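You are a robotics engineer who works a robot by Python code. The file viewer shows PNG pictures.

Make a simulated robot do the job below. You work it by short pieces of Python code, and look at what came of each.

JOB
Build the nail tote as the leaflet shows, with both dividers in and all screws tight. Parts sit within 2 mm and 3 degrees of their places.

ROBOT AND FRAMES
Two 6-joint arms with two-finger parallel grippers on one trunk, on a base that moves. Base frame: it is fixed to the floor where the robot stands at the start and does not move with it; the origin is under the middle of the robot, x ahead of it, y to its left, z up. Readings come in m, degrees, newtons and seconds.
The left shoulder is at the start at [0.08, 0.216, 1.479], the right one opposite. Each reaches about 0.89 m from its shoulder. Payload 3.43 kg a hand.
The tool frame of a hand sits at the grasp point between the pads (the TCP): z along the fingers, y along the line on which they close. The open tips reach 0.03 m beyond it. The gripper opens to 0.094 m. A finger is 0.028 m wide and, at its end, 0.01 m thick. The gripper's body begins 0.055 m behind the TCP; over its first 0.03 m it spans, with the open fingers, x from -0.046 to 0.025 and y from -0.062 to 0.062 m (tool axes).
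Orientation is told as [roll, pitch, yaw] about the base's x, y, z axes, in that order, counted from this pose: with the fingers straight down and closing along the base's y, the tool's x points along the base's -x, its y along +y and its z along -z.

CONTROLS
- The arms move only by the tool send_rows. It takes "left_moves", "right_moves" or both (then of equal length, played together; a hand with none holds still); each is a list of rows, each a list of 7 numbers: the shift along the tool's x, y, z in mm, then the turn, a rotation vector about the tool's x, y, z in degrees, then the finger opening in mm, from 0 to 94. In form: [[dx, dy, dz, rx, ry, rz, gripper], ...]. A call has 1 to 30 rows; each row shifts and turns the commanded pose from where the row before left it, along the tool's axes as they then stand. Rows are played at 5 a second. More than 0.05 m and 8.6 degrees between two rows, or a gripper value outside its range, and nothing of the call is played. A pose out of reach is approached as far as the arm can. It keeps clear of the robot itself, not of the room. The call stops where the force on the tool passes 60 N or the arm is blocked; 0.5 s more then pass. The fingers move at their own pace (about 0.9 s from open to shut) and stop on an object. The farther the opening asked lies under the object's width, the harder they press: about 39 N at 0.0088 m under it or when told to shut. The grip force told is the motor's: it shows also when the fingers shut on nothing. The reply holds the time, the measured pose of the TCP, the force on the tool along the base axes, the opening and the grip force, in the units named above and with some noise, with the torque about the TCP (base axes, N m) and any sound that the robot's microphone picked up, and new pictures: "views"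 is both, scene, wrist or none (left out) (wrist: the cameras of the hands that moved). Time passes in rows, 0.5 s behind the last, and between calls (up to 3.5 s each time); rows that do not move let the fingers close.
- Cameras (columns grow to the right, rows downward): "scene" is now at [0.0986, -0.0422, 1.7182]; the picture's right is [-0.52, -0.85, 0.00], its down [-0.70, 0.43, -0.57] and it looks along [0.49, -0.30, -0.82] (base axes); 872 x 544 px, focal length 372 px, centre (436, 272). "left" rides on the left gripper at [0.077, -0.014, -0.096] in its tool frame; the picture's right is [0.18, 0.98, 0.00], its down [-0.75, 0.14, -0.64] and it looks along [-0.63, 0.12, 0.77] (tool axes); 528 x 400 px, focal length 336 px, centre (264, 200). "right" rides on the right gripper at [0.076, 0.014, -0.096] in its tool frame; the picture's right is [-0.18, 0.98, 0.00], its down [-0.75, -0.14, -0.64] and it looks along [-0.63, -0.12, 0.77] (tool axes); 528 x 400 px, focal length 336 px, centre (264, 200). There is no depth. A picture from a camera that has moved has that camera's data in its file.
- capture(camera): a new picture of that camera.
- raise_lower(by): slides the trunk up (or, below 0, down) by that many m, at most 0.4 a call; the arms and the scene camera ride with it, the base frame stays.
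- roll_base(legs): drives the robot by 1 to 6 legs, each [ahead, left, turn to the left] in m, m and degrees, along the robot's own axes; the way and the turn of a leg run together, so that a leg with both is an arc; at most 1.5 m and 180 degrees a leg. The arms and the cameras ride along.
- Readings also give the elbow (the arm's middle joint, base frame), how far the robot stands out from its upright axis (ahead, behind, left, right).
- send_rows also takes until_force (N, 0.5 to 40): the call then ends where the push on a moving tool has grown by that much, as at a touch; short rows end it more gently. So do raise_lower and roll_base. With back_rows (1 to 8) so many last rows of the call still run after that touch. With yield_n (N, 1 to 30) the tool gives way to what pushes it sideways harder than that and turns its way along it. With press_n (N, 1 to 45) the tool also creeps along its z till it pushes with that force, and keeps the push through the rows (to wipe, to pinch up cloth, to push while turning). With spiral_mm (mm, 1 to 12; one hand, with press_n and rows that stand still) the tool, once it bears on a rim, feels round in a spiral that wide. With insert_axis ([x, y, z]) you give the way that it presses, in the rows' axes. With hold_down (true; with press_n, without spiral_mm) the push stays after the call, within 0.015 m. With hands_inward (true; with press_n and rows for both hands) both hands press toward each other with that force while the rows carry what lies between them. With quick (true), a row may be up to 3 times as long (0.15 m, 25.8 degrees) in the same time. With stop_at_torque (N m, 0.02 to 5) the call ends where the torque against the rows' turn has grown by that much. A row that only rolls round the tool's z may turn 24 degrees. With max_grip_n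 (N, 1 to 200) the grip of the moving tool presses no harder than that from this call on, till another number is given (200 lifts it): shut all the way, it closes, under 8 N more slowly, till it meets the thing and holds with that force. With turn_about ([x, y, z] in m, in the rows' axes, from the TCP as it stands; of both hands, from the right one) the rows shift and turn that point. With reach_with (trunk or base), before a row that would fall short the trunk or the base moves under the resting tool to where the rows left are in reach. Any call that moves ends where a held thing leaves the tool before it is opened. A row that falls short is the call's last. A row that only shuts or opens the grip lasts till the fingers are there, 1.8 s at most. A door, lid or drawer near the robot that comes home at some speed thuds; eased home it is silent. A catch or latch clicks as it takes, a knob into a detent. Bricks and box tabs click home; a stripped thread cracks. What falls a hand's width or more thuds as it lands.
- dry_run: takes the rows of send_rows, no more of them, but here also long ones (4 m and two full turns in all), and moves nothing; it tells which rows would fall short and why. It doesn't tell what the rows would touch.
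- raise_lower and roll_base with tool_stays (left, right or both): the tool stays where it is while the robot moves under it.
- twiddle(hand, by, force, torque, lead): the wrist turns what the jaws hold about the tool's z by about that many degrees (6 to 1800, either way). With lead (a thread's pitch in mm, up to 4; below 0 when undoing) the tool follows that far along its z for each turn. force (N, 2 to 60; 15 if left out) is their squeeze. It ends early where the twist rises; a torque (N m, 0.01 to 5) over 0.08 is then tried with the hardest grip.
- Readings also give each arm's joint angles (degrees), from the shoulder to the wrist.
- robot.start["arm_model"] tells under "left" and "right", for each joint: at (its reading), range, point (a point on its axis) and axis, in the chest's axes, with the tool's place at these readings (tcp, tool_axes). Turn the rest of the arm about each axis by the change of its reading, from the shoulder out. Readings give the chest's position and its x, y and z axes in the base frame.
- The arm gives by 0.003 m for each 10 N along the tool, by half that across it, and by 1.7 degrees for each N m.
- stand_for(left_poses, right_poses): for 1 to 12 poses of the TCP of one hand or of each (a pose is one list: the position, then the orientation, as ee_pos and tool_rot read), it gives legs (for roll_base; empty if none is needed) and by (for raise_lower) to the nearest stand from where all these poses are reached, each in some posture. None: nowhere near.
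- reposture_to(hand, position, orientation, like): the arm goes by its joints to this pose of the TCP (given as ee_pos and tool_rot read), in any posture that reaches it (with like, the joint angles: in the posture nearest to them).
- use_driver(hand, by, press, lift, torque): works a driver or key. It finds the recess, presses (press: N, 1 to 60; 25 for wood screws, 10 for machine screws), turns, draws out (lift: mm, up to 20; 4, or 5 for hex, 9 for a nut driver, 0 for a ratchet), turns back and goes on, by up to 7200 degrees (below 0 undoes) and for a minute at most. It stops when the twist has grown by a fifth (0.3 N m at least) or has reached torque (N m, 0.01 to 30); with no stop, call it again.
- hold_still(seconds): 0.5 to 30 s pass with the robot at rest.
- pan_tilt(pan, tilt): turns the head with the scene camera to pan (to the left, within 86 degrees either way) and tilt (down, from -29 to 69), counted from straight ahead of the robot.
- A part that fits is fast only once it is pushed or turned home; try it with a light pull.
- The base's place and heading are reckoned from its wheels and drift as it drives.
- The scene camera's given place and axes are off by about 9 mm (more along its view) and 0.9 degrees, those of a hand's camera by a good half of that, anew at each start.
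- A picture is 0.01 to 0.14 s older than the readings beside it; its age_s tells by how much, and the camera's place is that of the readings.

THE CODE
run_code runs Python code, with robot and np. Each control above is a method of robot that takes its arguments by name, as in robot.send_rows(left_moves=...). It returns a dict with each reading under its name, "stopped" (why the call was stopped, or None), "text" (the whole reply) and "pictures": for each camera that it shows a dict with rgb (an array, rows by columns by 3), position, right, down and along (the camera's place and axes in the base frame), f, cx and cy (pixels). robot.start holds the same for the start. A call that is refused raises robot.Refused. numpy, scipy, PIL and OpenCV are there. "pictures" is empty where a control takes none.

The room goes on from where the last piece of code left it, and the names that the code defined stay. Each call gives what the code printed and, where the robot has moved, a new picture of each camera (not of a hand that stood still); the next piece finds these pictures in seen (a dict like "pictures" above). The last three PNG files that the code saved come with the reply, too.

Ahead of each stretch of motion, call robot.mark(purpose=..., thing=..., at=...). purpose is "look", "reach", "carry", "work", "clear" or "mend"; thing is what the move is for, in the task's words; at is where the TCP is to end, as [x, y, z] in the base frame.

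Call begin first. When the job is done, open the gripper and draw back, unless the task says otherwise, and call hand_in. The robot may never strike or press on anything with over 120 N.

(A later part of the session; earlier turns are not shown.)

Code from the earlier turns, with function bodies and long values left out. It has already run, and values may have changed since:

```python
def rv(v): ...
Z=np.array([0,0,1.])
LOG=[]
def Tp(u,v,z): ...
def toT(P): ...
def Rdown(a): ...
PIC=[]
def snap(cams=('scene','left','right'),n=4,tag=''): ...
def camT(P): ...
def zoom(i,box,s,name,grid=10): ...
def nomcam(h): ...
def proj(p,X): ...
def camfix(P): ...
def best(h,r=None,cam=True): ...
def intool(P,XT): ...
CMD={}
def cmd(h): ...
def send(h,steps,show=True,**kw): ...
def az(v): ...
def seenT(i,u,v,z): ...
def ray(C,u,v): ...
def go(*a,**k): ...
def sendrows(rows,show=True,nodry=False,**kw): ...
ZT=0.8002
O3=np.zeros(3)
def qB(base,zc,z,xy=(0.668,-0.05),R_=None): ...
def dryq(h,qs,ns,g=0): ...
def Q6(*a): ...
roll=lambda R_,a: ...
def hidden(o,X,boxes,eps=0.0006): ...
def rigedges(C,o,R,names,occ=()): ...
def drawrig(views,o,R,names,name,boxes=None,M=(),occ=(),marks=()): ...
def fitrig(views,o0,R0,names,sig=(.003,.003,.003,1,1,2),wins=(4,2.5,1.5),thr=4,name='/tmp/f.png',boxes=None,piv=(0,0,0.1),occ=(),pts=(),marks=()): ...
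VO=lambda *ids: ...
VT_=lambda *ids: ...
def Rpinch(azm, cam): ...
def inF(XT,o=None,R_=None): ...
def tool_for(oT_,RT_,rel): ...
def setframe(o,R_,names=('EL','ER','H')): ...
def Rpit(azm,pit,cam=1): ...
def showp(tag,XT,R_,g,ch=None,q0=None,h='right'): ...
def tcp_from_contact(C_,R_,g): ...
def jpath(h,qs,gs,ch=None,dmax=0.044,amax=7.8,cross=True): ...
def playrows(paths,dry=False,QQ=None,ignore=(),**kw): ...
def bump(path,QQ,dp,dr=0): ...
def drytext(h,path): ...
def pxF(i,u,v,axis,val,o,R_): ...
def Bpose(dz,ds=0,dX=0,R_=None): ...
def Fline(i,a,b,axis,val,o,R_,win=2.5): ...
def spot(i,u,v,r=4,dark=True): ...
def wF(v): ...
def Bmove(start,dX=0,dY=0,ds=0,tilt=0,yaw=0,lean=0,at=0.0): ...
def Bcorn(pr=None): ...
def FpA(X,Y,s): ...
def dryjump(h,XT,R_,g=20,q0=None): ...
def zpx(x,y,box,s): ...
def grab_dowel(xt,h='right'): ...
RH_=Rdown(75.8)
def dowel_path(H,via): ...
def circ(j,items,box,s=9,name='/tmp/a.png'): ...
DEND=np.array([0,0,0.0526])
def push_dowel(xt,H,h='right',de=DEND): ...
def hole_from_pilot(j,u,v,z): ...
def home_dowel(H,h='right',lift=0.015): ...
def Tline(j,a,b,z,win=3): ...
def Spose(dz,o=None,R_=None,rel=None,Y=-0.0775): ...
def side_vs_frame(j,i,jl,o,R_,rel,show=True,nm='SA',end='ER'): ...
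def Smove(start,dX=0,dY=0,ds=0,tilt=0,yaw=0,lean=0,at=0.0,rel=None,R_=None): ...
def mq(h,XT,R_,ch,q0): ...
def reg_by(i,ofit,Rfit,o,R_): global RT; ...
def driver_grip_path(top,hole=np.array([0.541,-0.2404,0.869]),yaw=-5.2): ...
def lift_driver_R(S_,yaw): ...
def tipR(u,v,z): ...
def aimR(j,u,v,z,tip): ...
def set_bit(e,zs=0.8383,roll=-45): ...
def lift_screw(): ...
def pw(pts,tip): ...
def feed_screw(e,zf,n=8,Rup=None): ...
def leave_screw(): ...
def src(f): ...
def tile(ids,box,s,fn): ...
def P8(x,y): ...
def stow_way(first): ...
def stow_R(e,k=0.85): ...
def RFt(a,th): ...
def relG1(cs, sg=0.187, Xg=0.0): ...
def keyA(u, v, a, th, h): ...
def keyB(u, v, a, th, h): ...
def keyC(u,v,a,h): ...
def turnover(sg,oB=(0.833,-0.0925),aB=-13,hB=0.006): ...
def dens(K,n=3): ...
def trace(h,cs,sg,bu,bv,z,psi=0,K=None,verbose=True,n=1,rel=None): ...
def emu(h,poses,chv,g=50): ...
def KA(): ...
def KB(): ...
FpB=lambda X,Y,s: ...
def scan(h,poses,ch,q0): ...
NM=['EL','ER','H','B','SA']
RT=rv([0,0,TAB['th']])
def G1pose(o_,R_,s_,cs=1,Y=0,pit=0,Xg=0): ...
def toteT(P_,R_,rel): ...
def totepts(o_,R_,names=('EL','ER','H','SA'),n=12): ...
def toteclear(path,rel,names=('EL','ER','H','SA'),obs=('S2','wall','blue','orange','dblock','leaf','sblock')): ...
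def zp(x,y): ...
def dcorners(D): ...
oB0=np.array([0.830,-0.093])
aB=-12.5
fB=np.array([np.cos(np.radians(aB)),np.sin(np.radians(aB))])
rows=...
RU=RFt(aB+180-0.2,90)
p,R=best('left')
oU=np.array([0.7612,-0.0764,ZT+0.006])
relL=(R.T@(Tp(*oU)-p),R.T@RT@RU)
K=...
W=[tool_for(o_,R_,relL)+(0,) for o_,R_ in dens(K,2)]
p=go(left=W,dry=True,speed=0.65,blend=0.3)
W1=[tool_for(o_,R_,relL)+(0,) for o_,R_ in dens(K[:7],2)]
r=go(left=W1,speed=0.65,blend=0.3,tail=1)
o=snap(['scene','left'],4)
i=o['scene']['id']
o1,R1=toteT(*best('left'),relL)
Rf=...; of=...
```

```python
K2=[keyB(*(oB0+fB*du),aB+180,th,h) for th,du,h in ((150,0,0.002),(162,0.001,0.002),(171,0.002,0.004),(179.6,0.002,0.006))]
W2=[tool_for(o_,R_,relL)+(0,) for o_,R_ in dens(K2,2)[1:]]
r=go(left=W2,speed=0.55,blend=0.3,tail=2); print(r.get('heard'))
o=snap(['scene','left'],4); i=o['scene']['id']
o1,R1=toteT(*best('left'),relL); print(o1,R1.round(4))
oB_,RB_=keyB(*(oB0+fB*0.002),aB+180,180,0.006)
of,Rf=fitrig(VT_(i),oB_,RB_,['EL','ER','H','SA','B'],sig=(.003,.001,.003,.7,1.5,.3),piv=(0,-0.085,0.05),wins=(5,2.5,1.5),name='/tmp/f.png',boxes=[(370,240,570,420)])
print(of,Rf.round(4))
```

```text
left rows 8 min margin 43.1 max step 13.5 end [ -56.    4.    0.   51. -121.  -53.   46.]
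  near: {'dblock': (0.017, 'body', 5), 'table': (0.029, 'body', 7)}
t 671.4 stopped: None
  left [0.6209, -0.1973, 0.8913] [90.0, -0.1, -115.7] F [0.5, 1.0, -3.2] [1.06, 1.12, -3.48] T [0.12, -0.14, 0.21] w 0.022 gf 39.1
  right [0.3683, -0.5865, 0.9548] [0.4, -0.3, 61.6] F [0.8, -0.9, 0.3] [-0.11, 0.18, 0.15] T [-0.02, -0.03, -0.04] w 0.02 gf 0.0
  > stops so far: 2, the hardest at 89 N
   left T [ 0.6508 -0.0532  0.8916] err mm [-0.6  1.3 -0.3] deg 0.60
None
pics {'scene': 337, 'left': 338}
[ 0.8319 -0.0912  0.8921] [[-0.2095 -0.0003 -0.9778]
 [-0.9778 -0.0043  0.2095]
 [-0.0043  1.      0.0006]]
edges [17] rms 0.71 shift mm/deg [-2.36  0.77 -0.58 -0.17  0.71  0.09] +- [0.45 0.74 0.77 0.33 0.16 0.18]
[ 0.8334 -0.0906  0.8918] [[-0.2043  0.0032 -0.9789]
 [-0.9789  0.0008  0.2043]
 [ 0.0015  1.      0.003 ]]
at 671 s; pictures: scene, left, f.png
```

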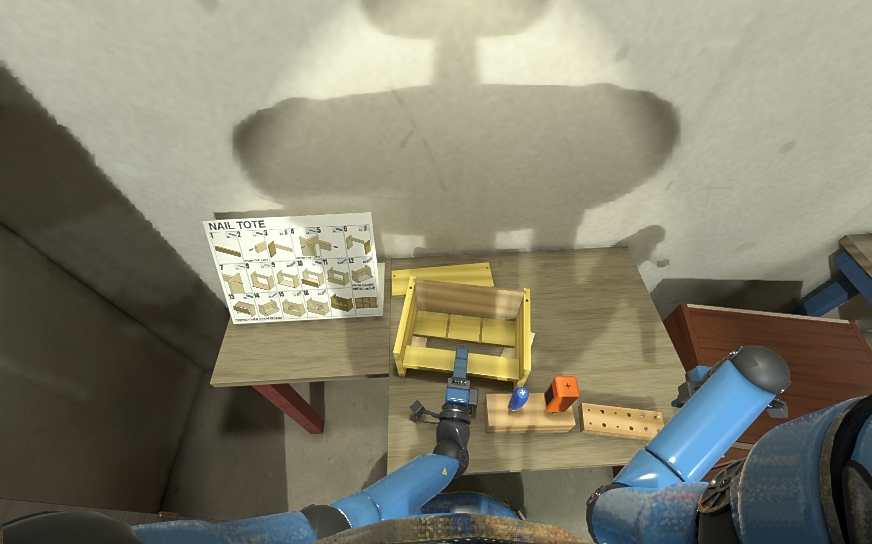

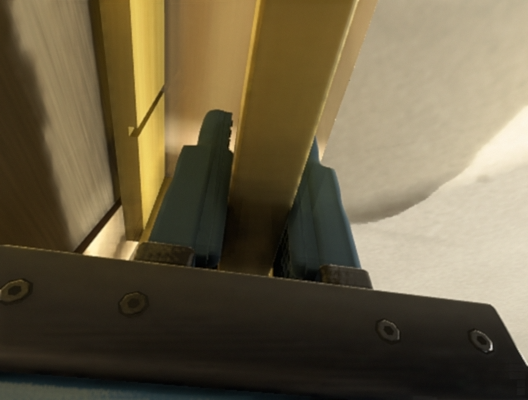

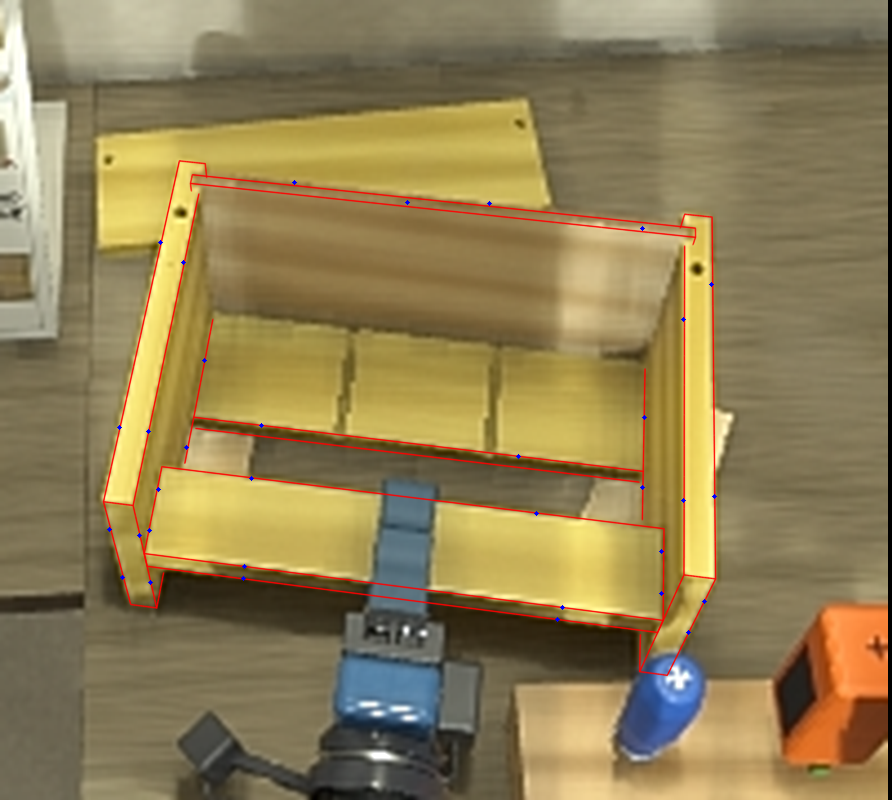

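```python
oB_=np.array([0.8332,-0.0908,0.8912]); RB_=RFt(-11.9+180,180); FpB=lambda X,Y,s: oB_+RB_@np.array([X,Y,s]); setframe(oB_,RB_,NM)
bx=(370,240,570,420)
def zp(x,y): return zpx(x,y,bx,800/180)
for x,y in ((351,333),(343,432),(497,348),(492,449)): print('groove',inF(seenT(337,*zp(x,y),0.8212),oB_,RB_)*1000)
for x,y in ((180,212),(697,268)): print('hole',seenT(337,*zp(x,y),0.9612),inF(seenT(337,*zp(x,y),0.9612),oB_,RB_)*1000)
print(DEND,az(-RH_[:,0]))
o=snap(['right'],4); j=o['right']['id']; zoom(j,(225,40,315,135),10,'/tmp/a.png',False)
```

```text
groove [-48.4244 -70.      18.613 ]
groove [-44.9225 -70.      86.9108]
groove [ 42.9406 -70.      17.1594]
groove [ 44.7957 -70.      86.078 ]
hole [0.8304 0.0575 0.9612] [-144.577    70.       33.3621]
hole [ 0.7724 -0.2219  0.9612] [140.8691  70.      32.4998]
[0.     0.     0.0526] 76.06666096779155
pics {'right': 339}
at 671 s; pictures: a.png
```

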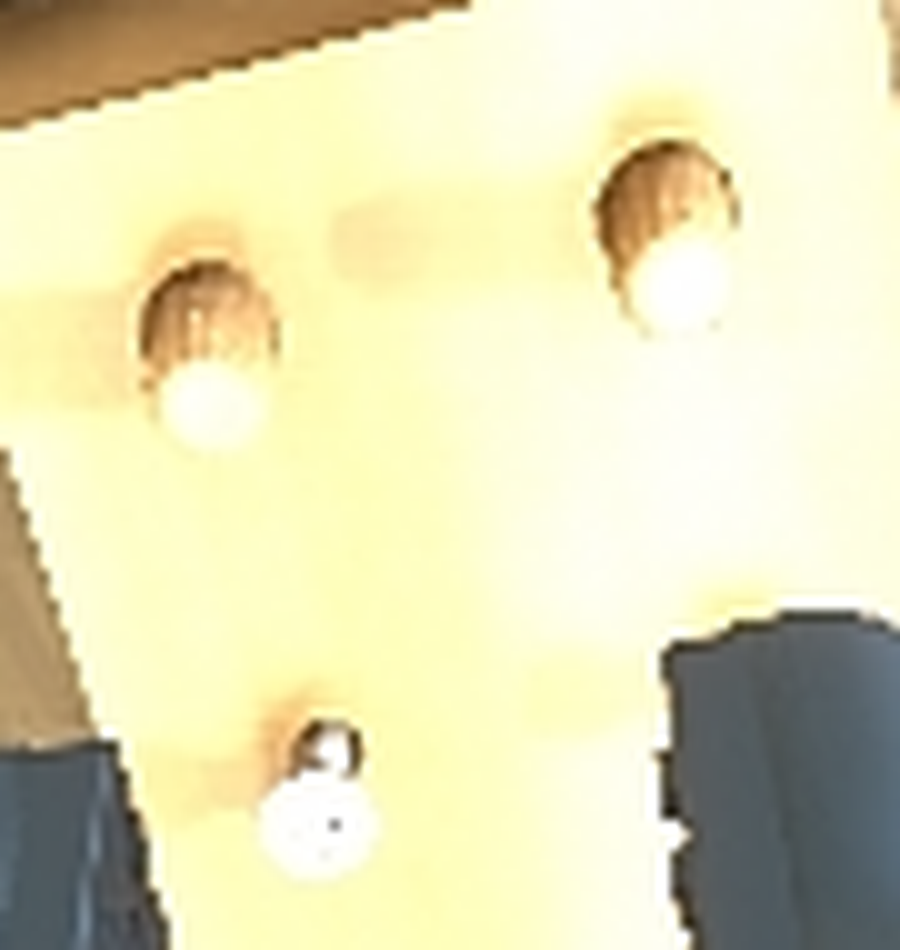

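```python
bx=(225,40,315,135)
D1_=seenT(339,*zpx(210,400,bx,10),0.8447); D0_=seenT(339,*zpx(680,283,bx,10),0.8447); print(D1_,D0_)
RH_=Rdown(78)
robot.mark(purpose='reach',thing='dowel',at=list(map(float,Tp(D1_[0],D1_[1],0.8447+0.0215))))
pl,Rl=cmd('left')
r=go(right=[(Tp(D1_[0],D1_[1],0.8447+0.042),RH_,20)],left=[(pl-Z*0.0008,Rl,0)],speed=0.7,tail=1,ignore=('f_H',))
o=snap(['right'],4); j=o['right']['id']; zoom(j,(225,80,315,175),10,'/tmp/a.png',False)
```

```text
[ 0.5102 -0.4937  0.8447] [ 0.4818 -0.488   0.8447]
left rows 4 min margin 43.2 max step 0.8 end [ -56.    4.    0.   51. -121.  -54.   46.]
right rows 4 min margin 10.3 max step 4.4 end [  53.    3.    0.   91.    0.  -94. -131.]
  near: {'table': (0.028, 'body', 1), 'dblock': (0.018, 'body', 3)}
  near: {'sblock': (0.028, 'finger', 3)}
t 672.8 stopped: None
  left [0.6209, -0.1962, 0.8903] [90.1, -0.1, -115.7] F [-1.0, -0.5, -2.4]  T [0.05, -0.25, 0.05] w 0.022 gf 39.4
  right [0.382, -0.5924, 0.8871] [-0.3, 0.0, 64.4] F [-0.2, -0.3, 0.2]  T [-0.02, 0.03, 0.02] w 0.02 gf 0.1
  > stops so far: 2, the hardest at 89 N
   left T [ 0.6504 -0.0529  0.8905] err mm [-0.9  1.6 -0.5] deg 0.62
   right T [ 0.5114 -0.4938  0.8872] err mm [ 1.1 -0.4  0.5] deg 0.26
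pics {'right': 340}
at 673 s; pictures: scene, right, a.png
```

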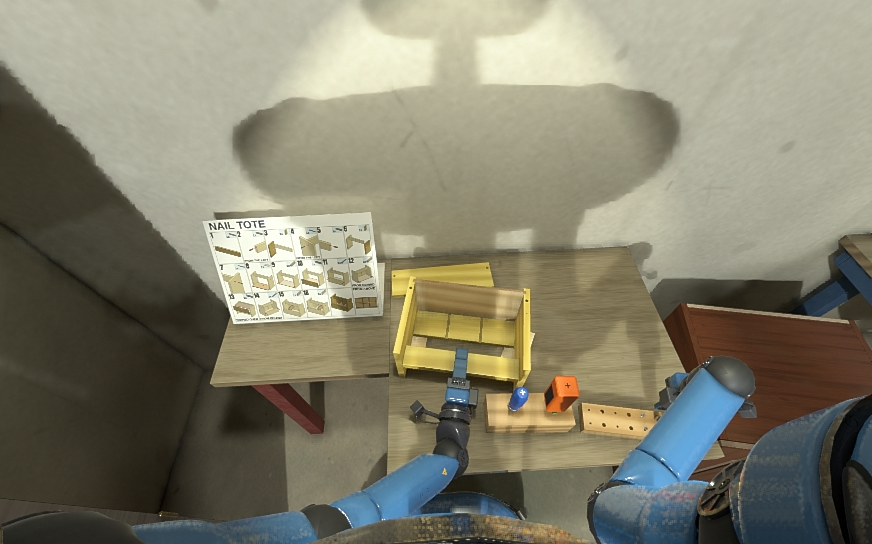

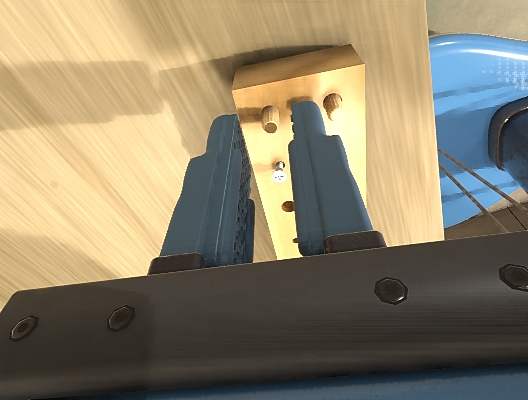

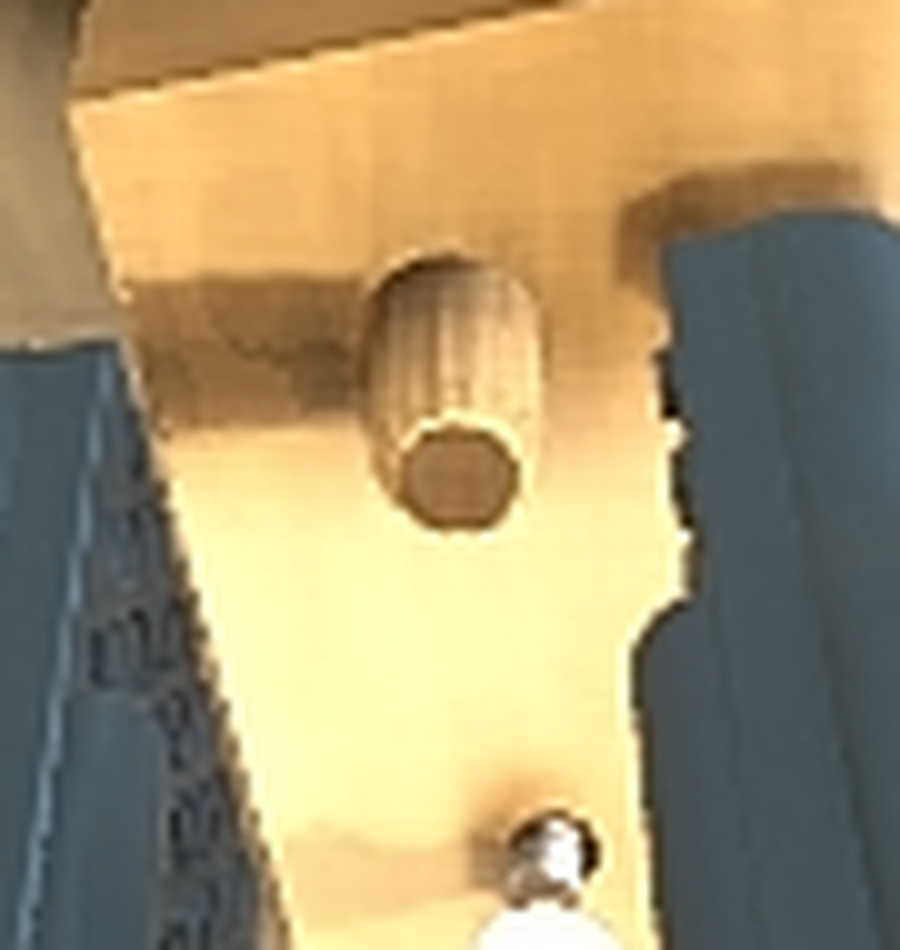

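```python
bx=(225,80,315,175)
xt=intool(PIC[340],seenT(340,*zpx(460,478,bx,10),0.8447)); print(xt)
r=grab_dowel(xt)
HR=FpB(0.1425,0.07,0.0335); HL=FpB(-0.1425,0.07,0.0335); print(HR,HL)
W=dowel_path(HR,[(0.62,-0.455,0.975),(0.745,-0.305,1.032)])
p=go(right=W,dry=True,speed=0.8,blend=0.5)
print([np.round(toT(x[0]),3).tolist() for x in p['right']])
```

```text
[-0.0012  0.0004  0.0428]
t 674.3 stopped: None
  left [0.6209, -0.1961, 0.8901] [90.1, -0.1, -115.7] F [-1.1, 0.0, -2.8] [-0.4, 0.25, -2.02] T [0.02, -0.23, 0.12] w 0.022 gf 38.1
  right [0.3825, -0.5924, 0.8671] [-0.2, -0.1, 64.4] F [-0.2, 0.2, 0.5] [0.27, -0.04, -0.07] T [0.0, 0.02, 0.0] w 0.0062 gf 39.7
  > stops so far: 2, the hardest at 89 N
[ 0.771  -0.2233  0.9612] [0.8298 0.0555 0.9612]
right rows 14 min margin 1.3 max step 5.8 end [   4.   23.    0.   88.   -0. -111.  -82.]
  near: {'sblock': (0.026, 'finger', 0), 'f_B': (0.025, 'finger', 13), 'f_EL': (0.028, 'finger', 13)}
every row is in reach
[[0.51, -0.492, 0.885], [0.52, -0.489, 0.918], [0.548, -0.479, 0.936], [0.578, -0.469, 0.952], [0.608, -0.458, 0.969], [0.634, -0.438, 0.981], [0.656, -0.412, 0.991], [0.678, -0.385, 1.001], [0.7, -0.359, 1.011], [0.722, -0.333, 1.021], [0.742, -0.305, 1.029], [0.755, -0.272, 1.027], [0.766, -0.238, 1.022], [0.771, -0.223, 1.02]]
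at 674 s; pictures: scene, right
```

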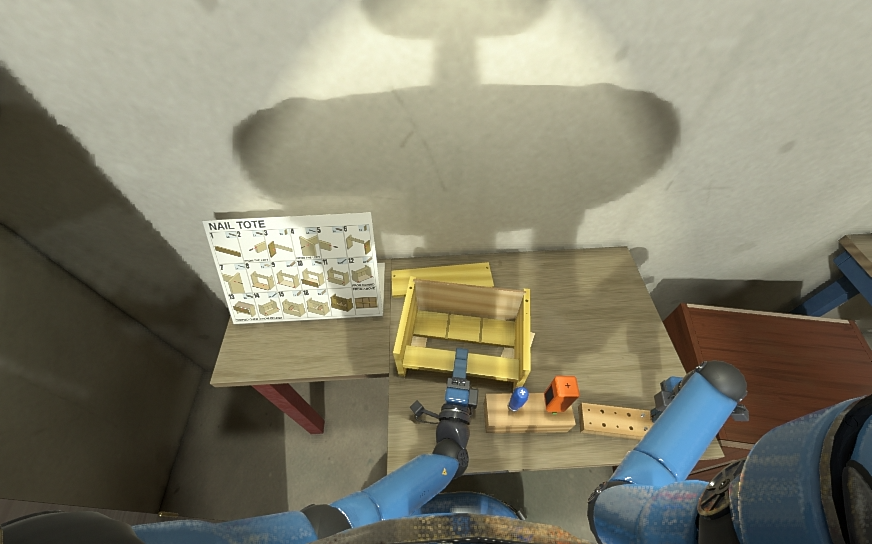

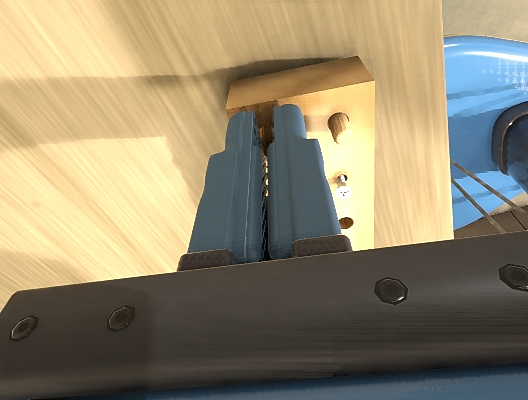

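```python
W=dowel_path(HR,[(0.63,-0.46,0.975),(0.765,-0.305,1.029)])
robot.mark(purpose='carry',thing='dowel',at=list(map(float,W[-1][0])))
r=go(right=W,speed=0.8,blend=0.45,tail=1)
o=snap(['right','scene'],4); j=o['right']['id']
xh=intool(PIC[j],HR); print(xh)
circ(j,[(DEND,0.004,(255,0,0)),(xh,0.004,(0,255,0))],(215,55,325,150),9)
```

```text
right rows 14 min margin 3.2 max step 5.9 end [   4.   23.    0.   88.   -0. -111.  -82.]
  near: {'sblock': (0.026, 'finger', 0), 'f_B': (0.025, 'finger', 13), 'f_EL': (0.028, 'finger', 13)}
t 677.5 stopped: None
  left [0.6209, -0.1961, 0.8901] [90.0, -0.1, -115.8] F [-0.3, 0.0, -1.4]  T [0.04, -0.21, 0.06] w 0.022 gf 39.7
  right [0.6989, -0.3901, 1.021] [-0.1, 0.1, 64.4] F [-0.8, 0.3, 0.7]  T [-0.06, 0.04, 0.0] w 0.0062 gf 39.5
  > stops so far: 2, the hardest at 89 N
   right T [ 0.7714 -0.2225  1.0202] err mm [0.6 0.7 0.4] deg 0.13
pics {'right': 341, 'scene': 342}
[0.0014 0.0014 0.0586]
at 678 s; pictures: scene, right, a.png
```

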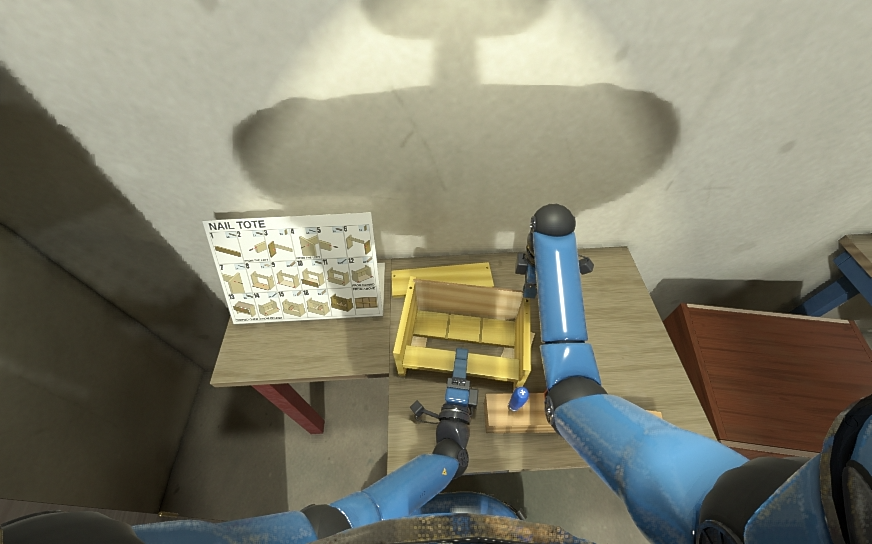

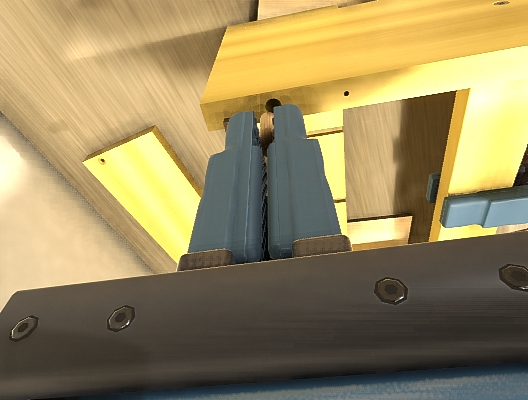

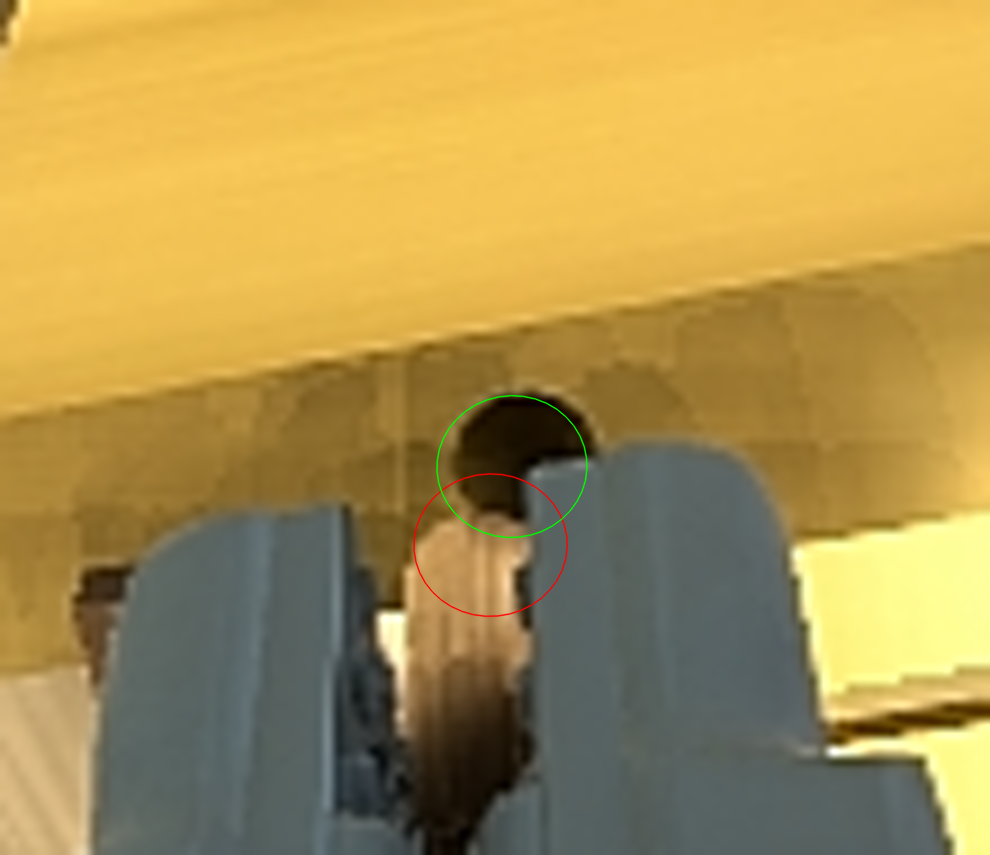

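```python
bx=(215,55,325,150)
def toolpt(j,u,v,z):
    N=camfix(nomcam(PIC[j]['cam'])); o,d=ray(N,u,v); return o+d*(z-o[2])/d[2]
top=toolpt(341,*zpx(484,512,bx,9),0.0523); de=np.array([top[0]-0.004,top[1],0.0533]); print('dowel end',de, toolpt(341,*zpx(408,590,bx,9),0.0515))
xh=intool(PIC[341],seenT(341,*zpx(525,458,bx,9),0.9612)); print('hole',xh)
Xp=seenT(341,*spot(341,346,93,5),0.9612); print('from pilot',intool(PIC[341],Xp-RB_[:,2]*0.0347), Xp, inF(Xp,oB_,RB_))
circ(341,[(de-[0,0,0.001],0.004,(255,0,0)),(xh,0.004,(0,255,0))],bx,9)
```

```text
dowel end [-0.002   0.      0.0533] [-0.0012 -0.0046  0.0515]
hole [0.0018 0.0022 0.0586]
from pilot [0.0016 0.0021 0.0586] [ 0.7364 -0.2163  0.9612] [0.1427 0.07   0.0688]
at 678 s; pictures: a.png
```

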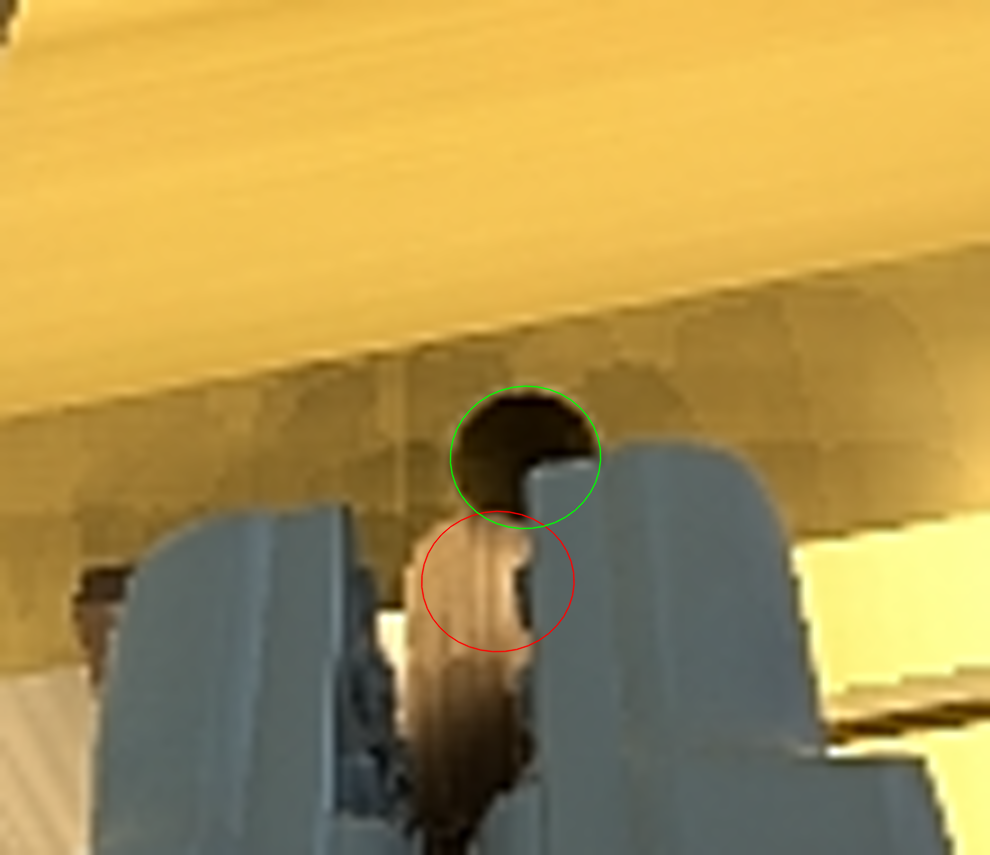

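```python
de=np.array([-0.002,-0.0005,0.0533]); xh=np.array([0.0017,0.0021,0.0586])
p,R=cmd('right'); e=R@((xh-de)*[1,1,0])
r=send('right',[(e*0.55-Z*0.0015,O3,0),(e*0.35-Z*0.0013,O3,0),(O3,O3,0)],show=False)
o=snap(['right'],4); j=o['right']['id']; print(toT(best('right')[0]))
Xp=seenT(j,*spot(j,343,100,7),0.9612); xh=intool(PIC[j],Xp-RB_[:,2]*0.0347); print(xh,xh-de)
circ(j,[(de-[0,0,0.001],0.004,(255,0,0)),(xh,0.004,(0,255,0))],(215,55,365,150),7)
```

```text
pics {'right': 343}
[ 0.7679 -0.2255  1.0176]
[-0.0024 -0.0002  0.0568] [-0.0004  0.0003  0.0035]
at 678 s; pictures: scene, right, a.png
```

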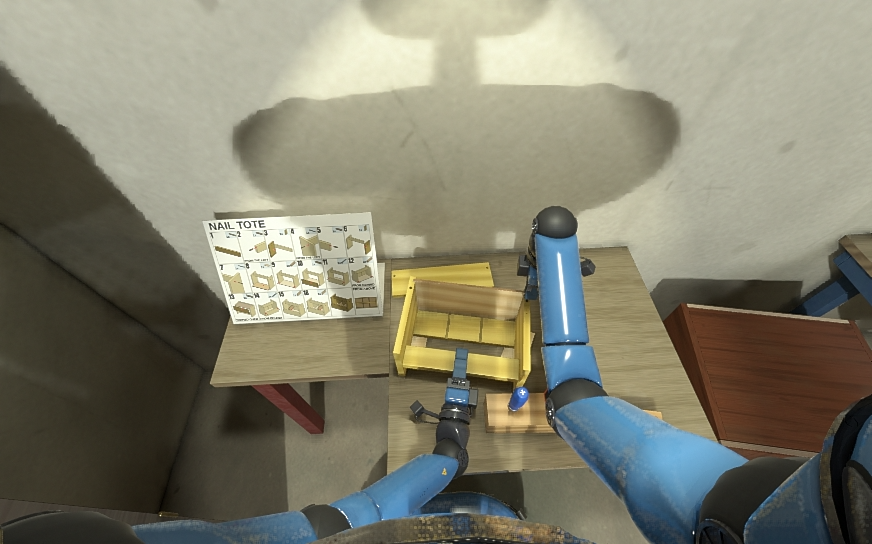

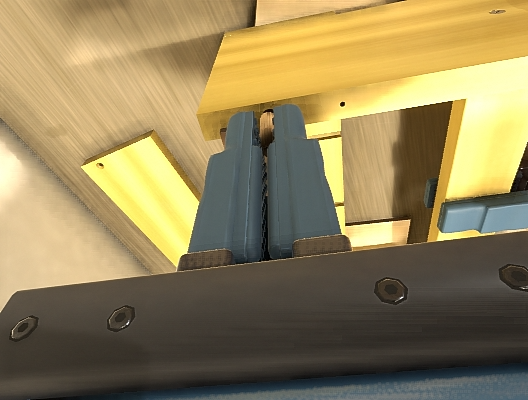

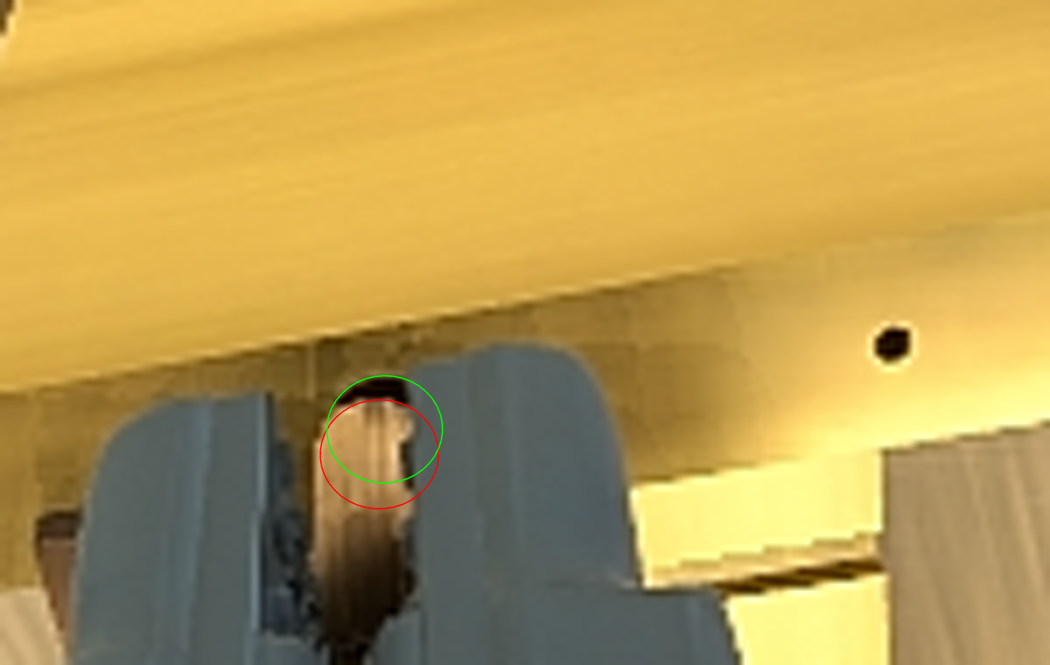

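```python
r=push_dowel(xh,HR,de=de)
o=snap(['right'],3); j=o['right']['id']; zoom(j,(215,75,365,170),7,'/tmp/a.png',False)
```

```text
t 680.1 stopped: stopped in row 7 (right hand): the force on the tool changed by as much as was asked; the commanded pose now lies on the row's line, as far along as the tool got
  left [0.6212, -0.1959, 0.8901] [90.1, -0.2, -115.9] F [-1.1, 0.4, -1.8]  T [0.06, -0.17, -0.05] w 0.022 gf 38.8
  right [0.6944, -0.3927, 1.0105] [0.0, 0.0, 64.4] F [-0.3, 0.7, 0.0]  T [0.0, 0.01, -0.04] w 0.0062 gf 39.1
  > stops so far: 2, the hardest at 89 N
  > stopped in row 7 (right hand): the force on the tool changed by as much as was asked; the commanded pose now lies on the row's line, as far along as the tool got
dowel depth mm 3.57595615403139
pics {'right': 344}
at 680 s; pictures: scene, right, a.png
```

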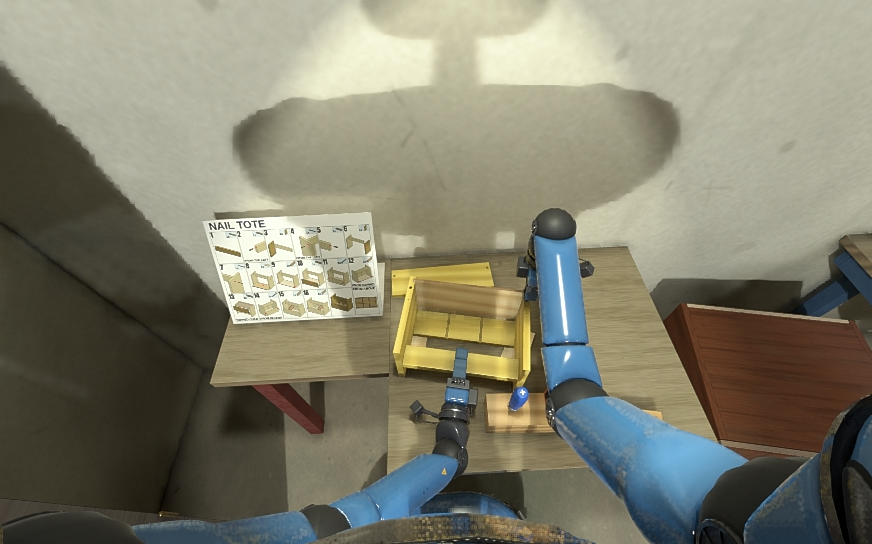

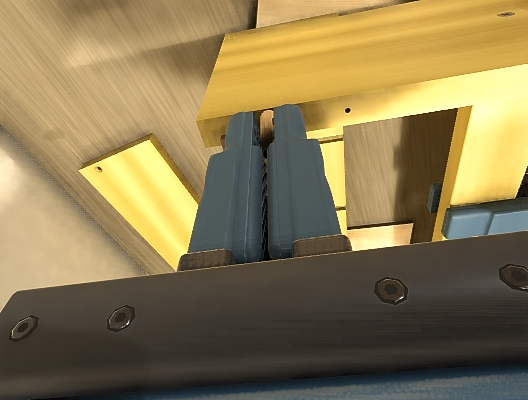

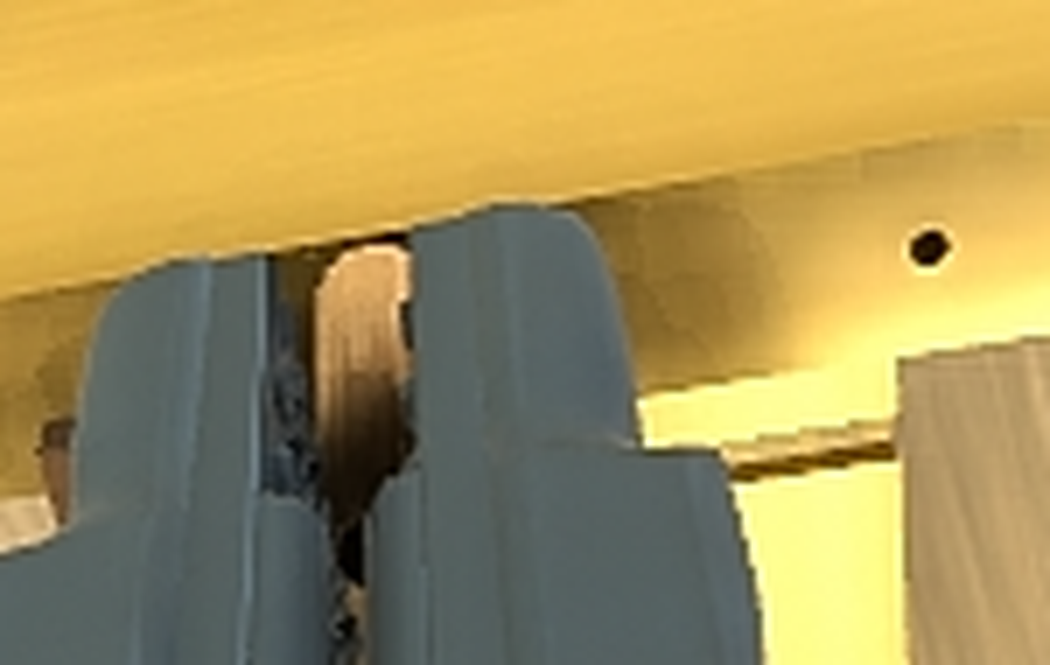

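```python
o=snap(['right','left','scene'],6); j=o['right']['id']
Xp=seenT(j,*spot(j,347,110,5),0.9612); xh=intool(PIC[j],Xp-RB_[:,2]*0.0347); print(xh, Xp)
print(toolpt(j,*zpx(375,243,(215,75,365,170),7),xh[2]), toolpt(j,*zpx(315,310,(215,75,365,170),7),xh[2]))
circ(j,[(xh,0.004,(0,255,0))],(235,90,305,160),14)
zoom(o['scene']['id'],(500,240,570,320),12,'/tmp/b.png',False)
print(LOG[-1]['text'][-700:])
```

```text
pics {'right': 345, 'left': 346, 'scene': 347}
[-0.0027  0.001   0.0501] [ 0.7345 -0.2153  0.9612]
[0.0041 0.0003 0.0501] [ 0.0002 -0.0044  0.0501]

right_grip_width: 0.0062
right_grip_force: 39.1
right_joint angles: [3.8, 22.6, 0.0, 87.0, 0.0, -109.5, -81.8]
right_elbow: [0.3982, -0.2971, 1.1462]
right joints allow a turn about the tool's z of: [250.0, -90.0]
trunk travel left (down, up): [-0.797, 0.043]
robot x, y, heading: [0.2079, -0.0152, -13.7]
stands out: [0.616, 0.379, 0.35, 0.372]
chest position: [0.2051, -0.0198, 1.4648]
chest axes: [[0.972, -0.235, 0.0], [0.235, 0.972, 0.0001], [-0.0001, -0.0001, 1.0]]
head pan, tilt: [-4.0, 54.0]
stops so far: 2, the hardest at 89 N
stopped in row 7 (right hand): the force on the tool changed by as much as was asked; the commanded pose now lies on the row's line, as far along as the tool got
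at 680 s; pictures: a.png, b.png
```

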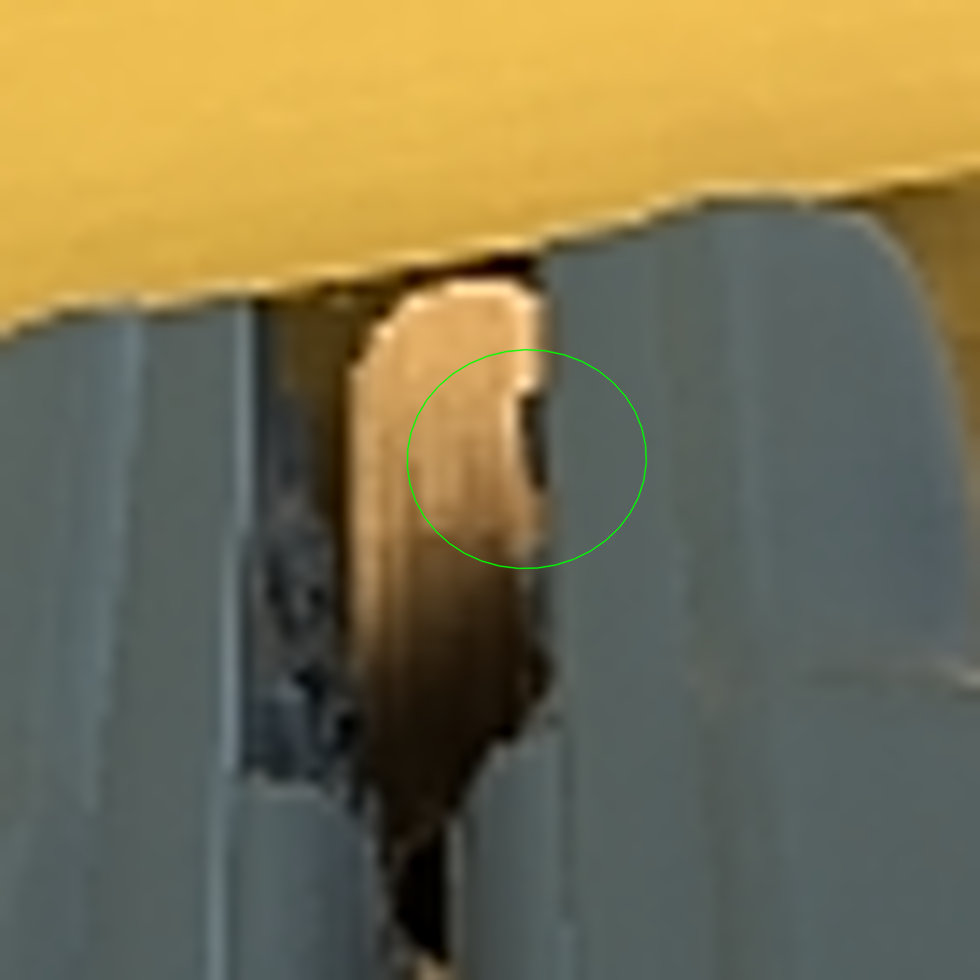

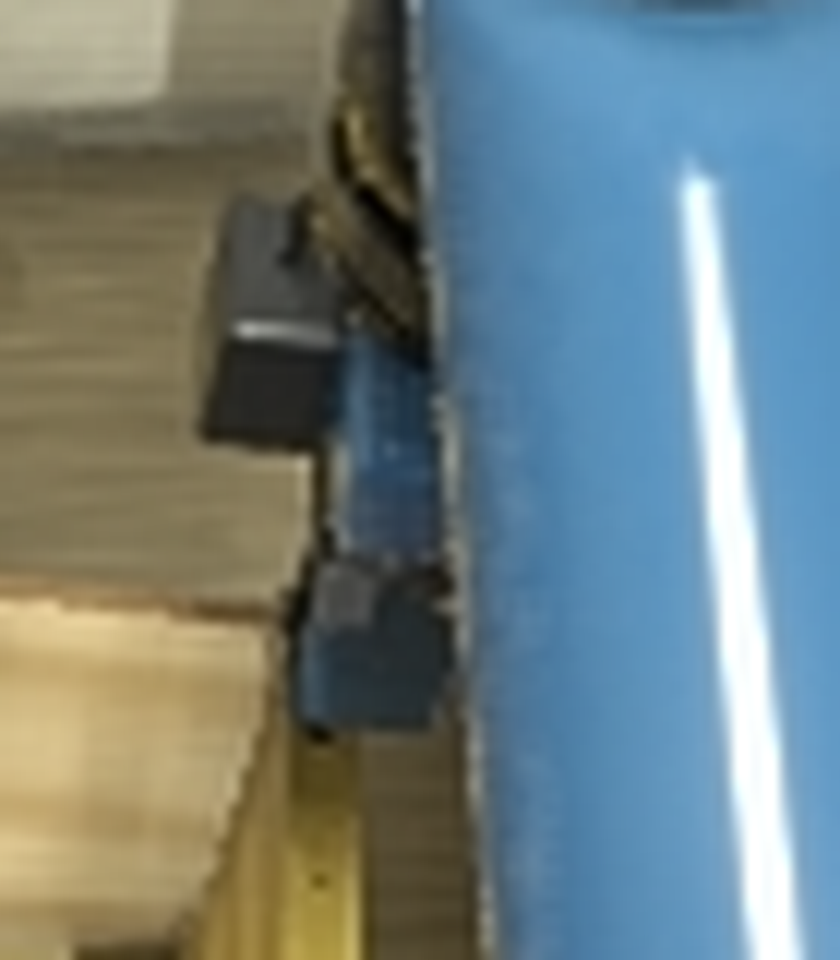

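```python
C=camT(PIC[346]); print(proj(C,np.array([HR,HR+[0,0,0.02]])))
zoom(346,(300,60,528,300),4,'/tmp/a.png',False)
tile([341,343,345],(245,95,295,160),9,'/tmp/b.png')
```

```text
[[304.268  214.4241]
 [323.5091 217.2536]]
at 680 s; pictures: a.png, b.png
```

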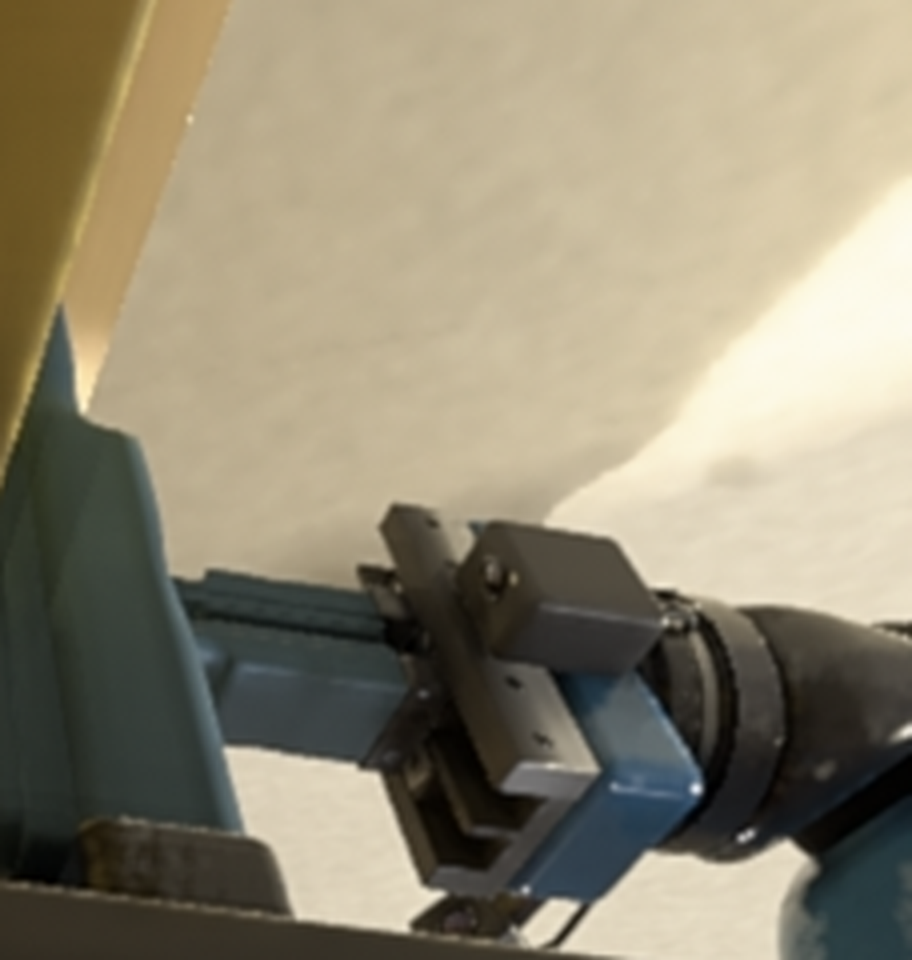

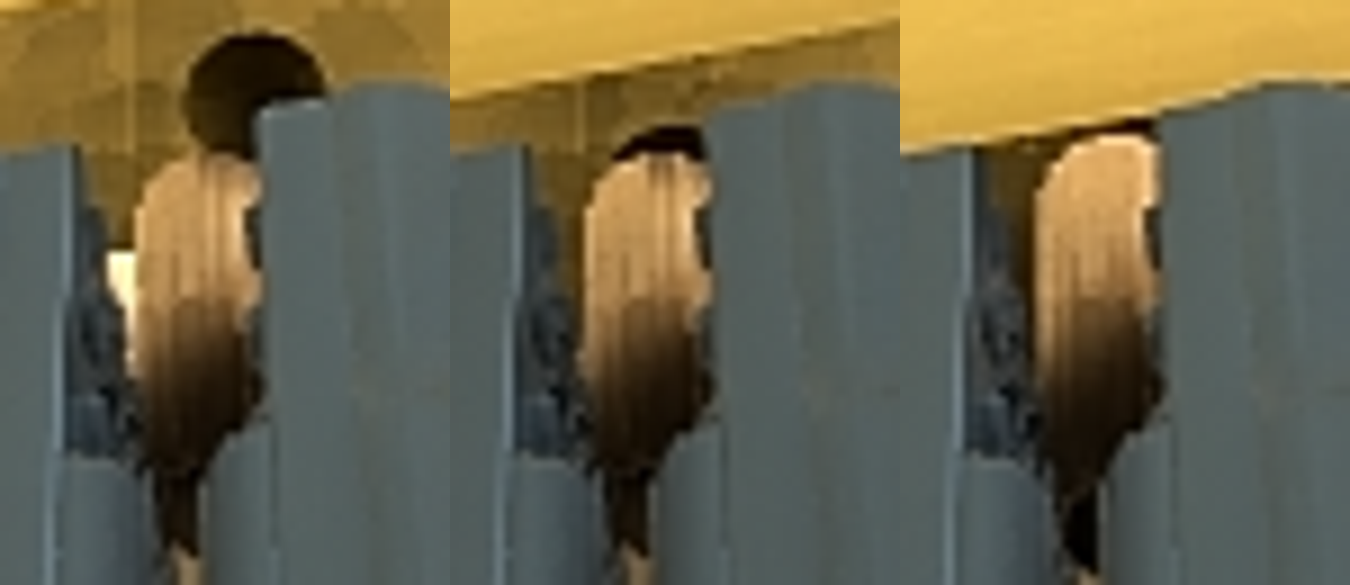

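```python
de=np.array([0.0001,-0.0004,0.0503]); CMD.pop('right',None)
p,R=cmd('right'); e=R@((xh-de)*[1,1,0])
robot.mark(purpose='mend',thing='dowel',at=list(map(float,p+e)))
w=R[:,1]*-2.5; R2=rv(w)@R; dP=(R@de)-(R2@de); print((R2.T@R@np.array([0.06,0,1])).round(3), (R.T@R2@np.array([0.06,0,1])).round(3))
r=send('right',[(Z*0.002,O3,0),(e*0.5+dP*0.5,w*0.5,0),(e*0.45+dP*0.5,w*0.5,0),(O3,O3,0)],show=False)
o=snap(['right'],4); j=o['right']['id']; print(toT(best('right')[0]))
u_,v_=proj(camT(PIC[j]),Xp); Xp2=seenT(j,*spot(j,u_,v_,6),0.9612); xh=intool(PIC[j],Xp2-RB_[:,2]*0.0347); print(xh,xh-de)
circ(j,[(de-[0,0,0.001],0.004,(255,0,0)),(xh,0.004,(0,255,0))],(235,80,365,150),8)
```

```text
[0.104 0.    0.996] [0.016 0.    1.002]
pics {'right': 348}
[ 0.7668 -0.2255  1.0129]
[ 0.0005 -0.0014  0.0515] [ 0.0004 -0.001   0.0012]
at 681 s; pictures: scene, a.png
```

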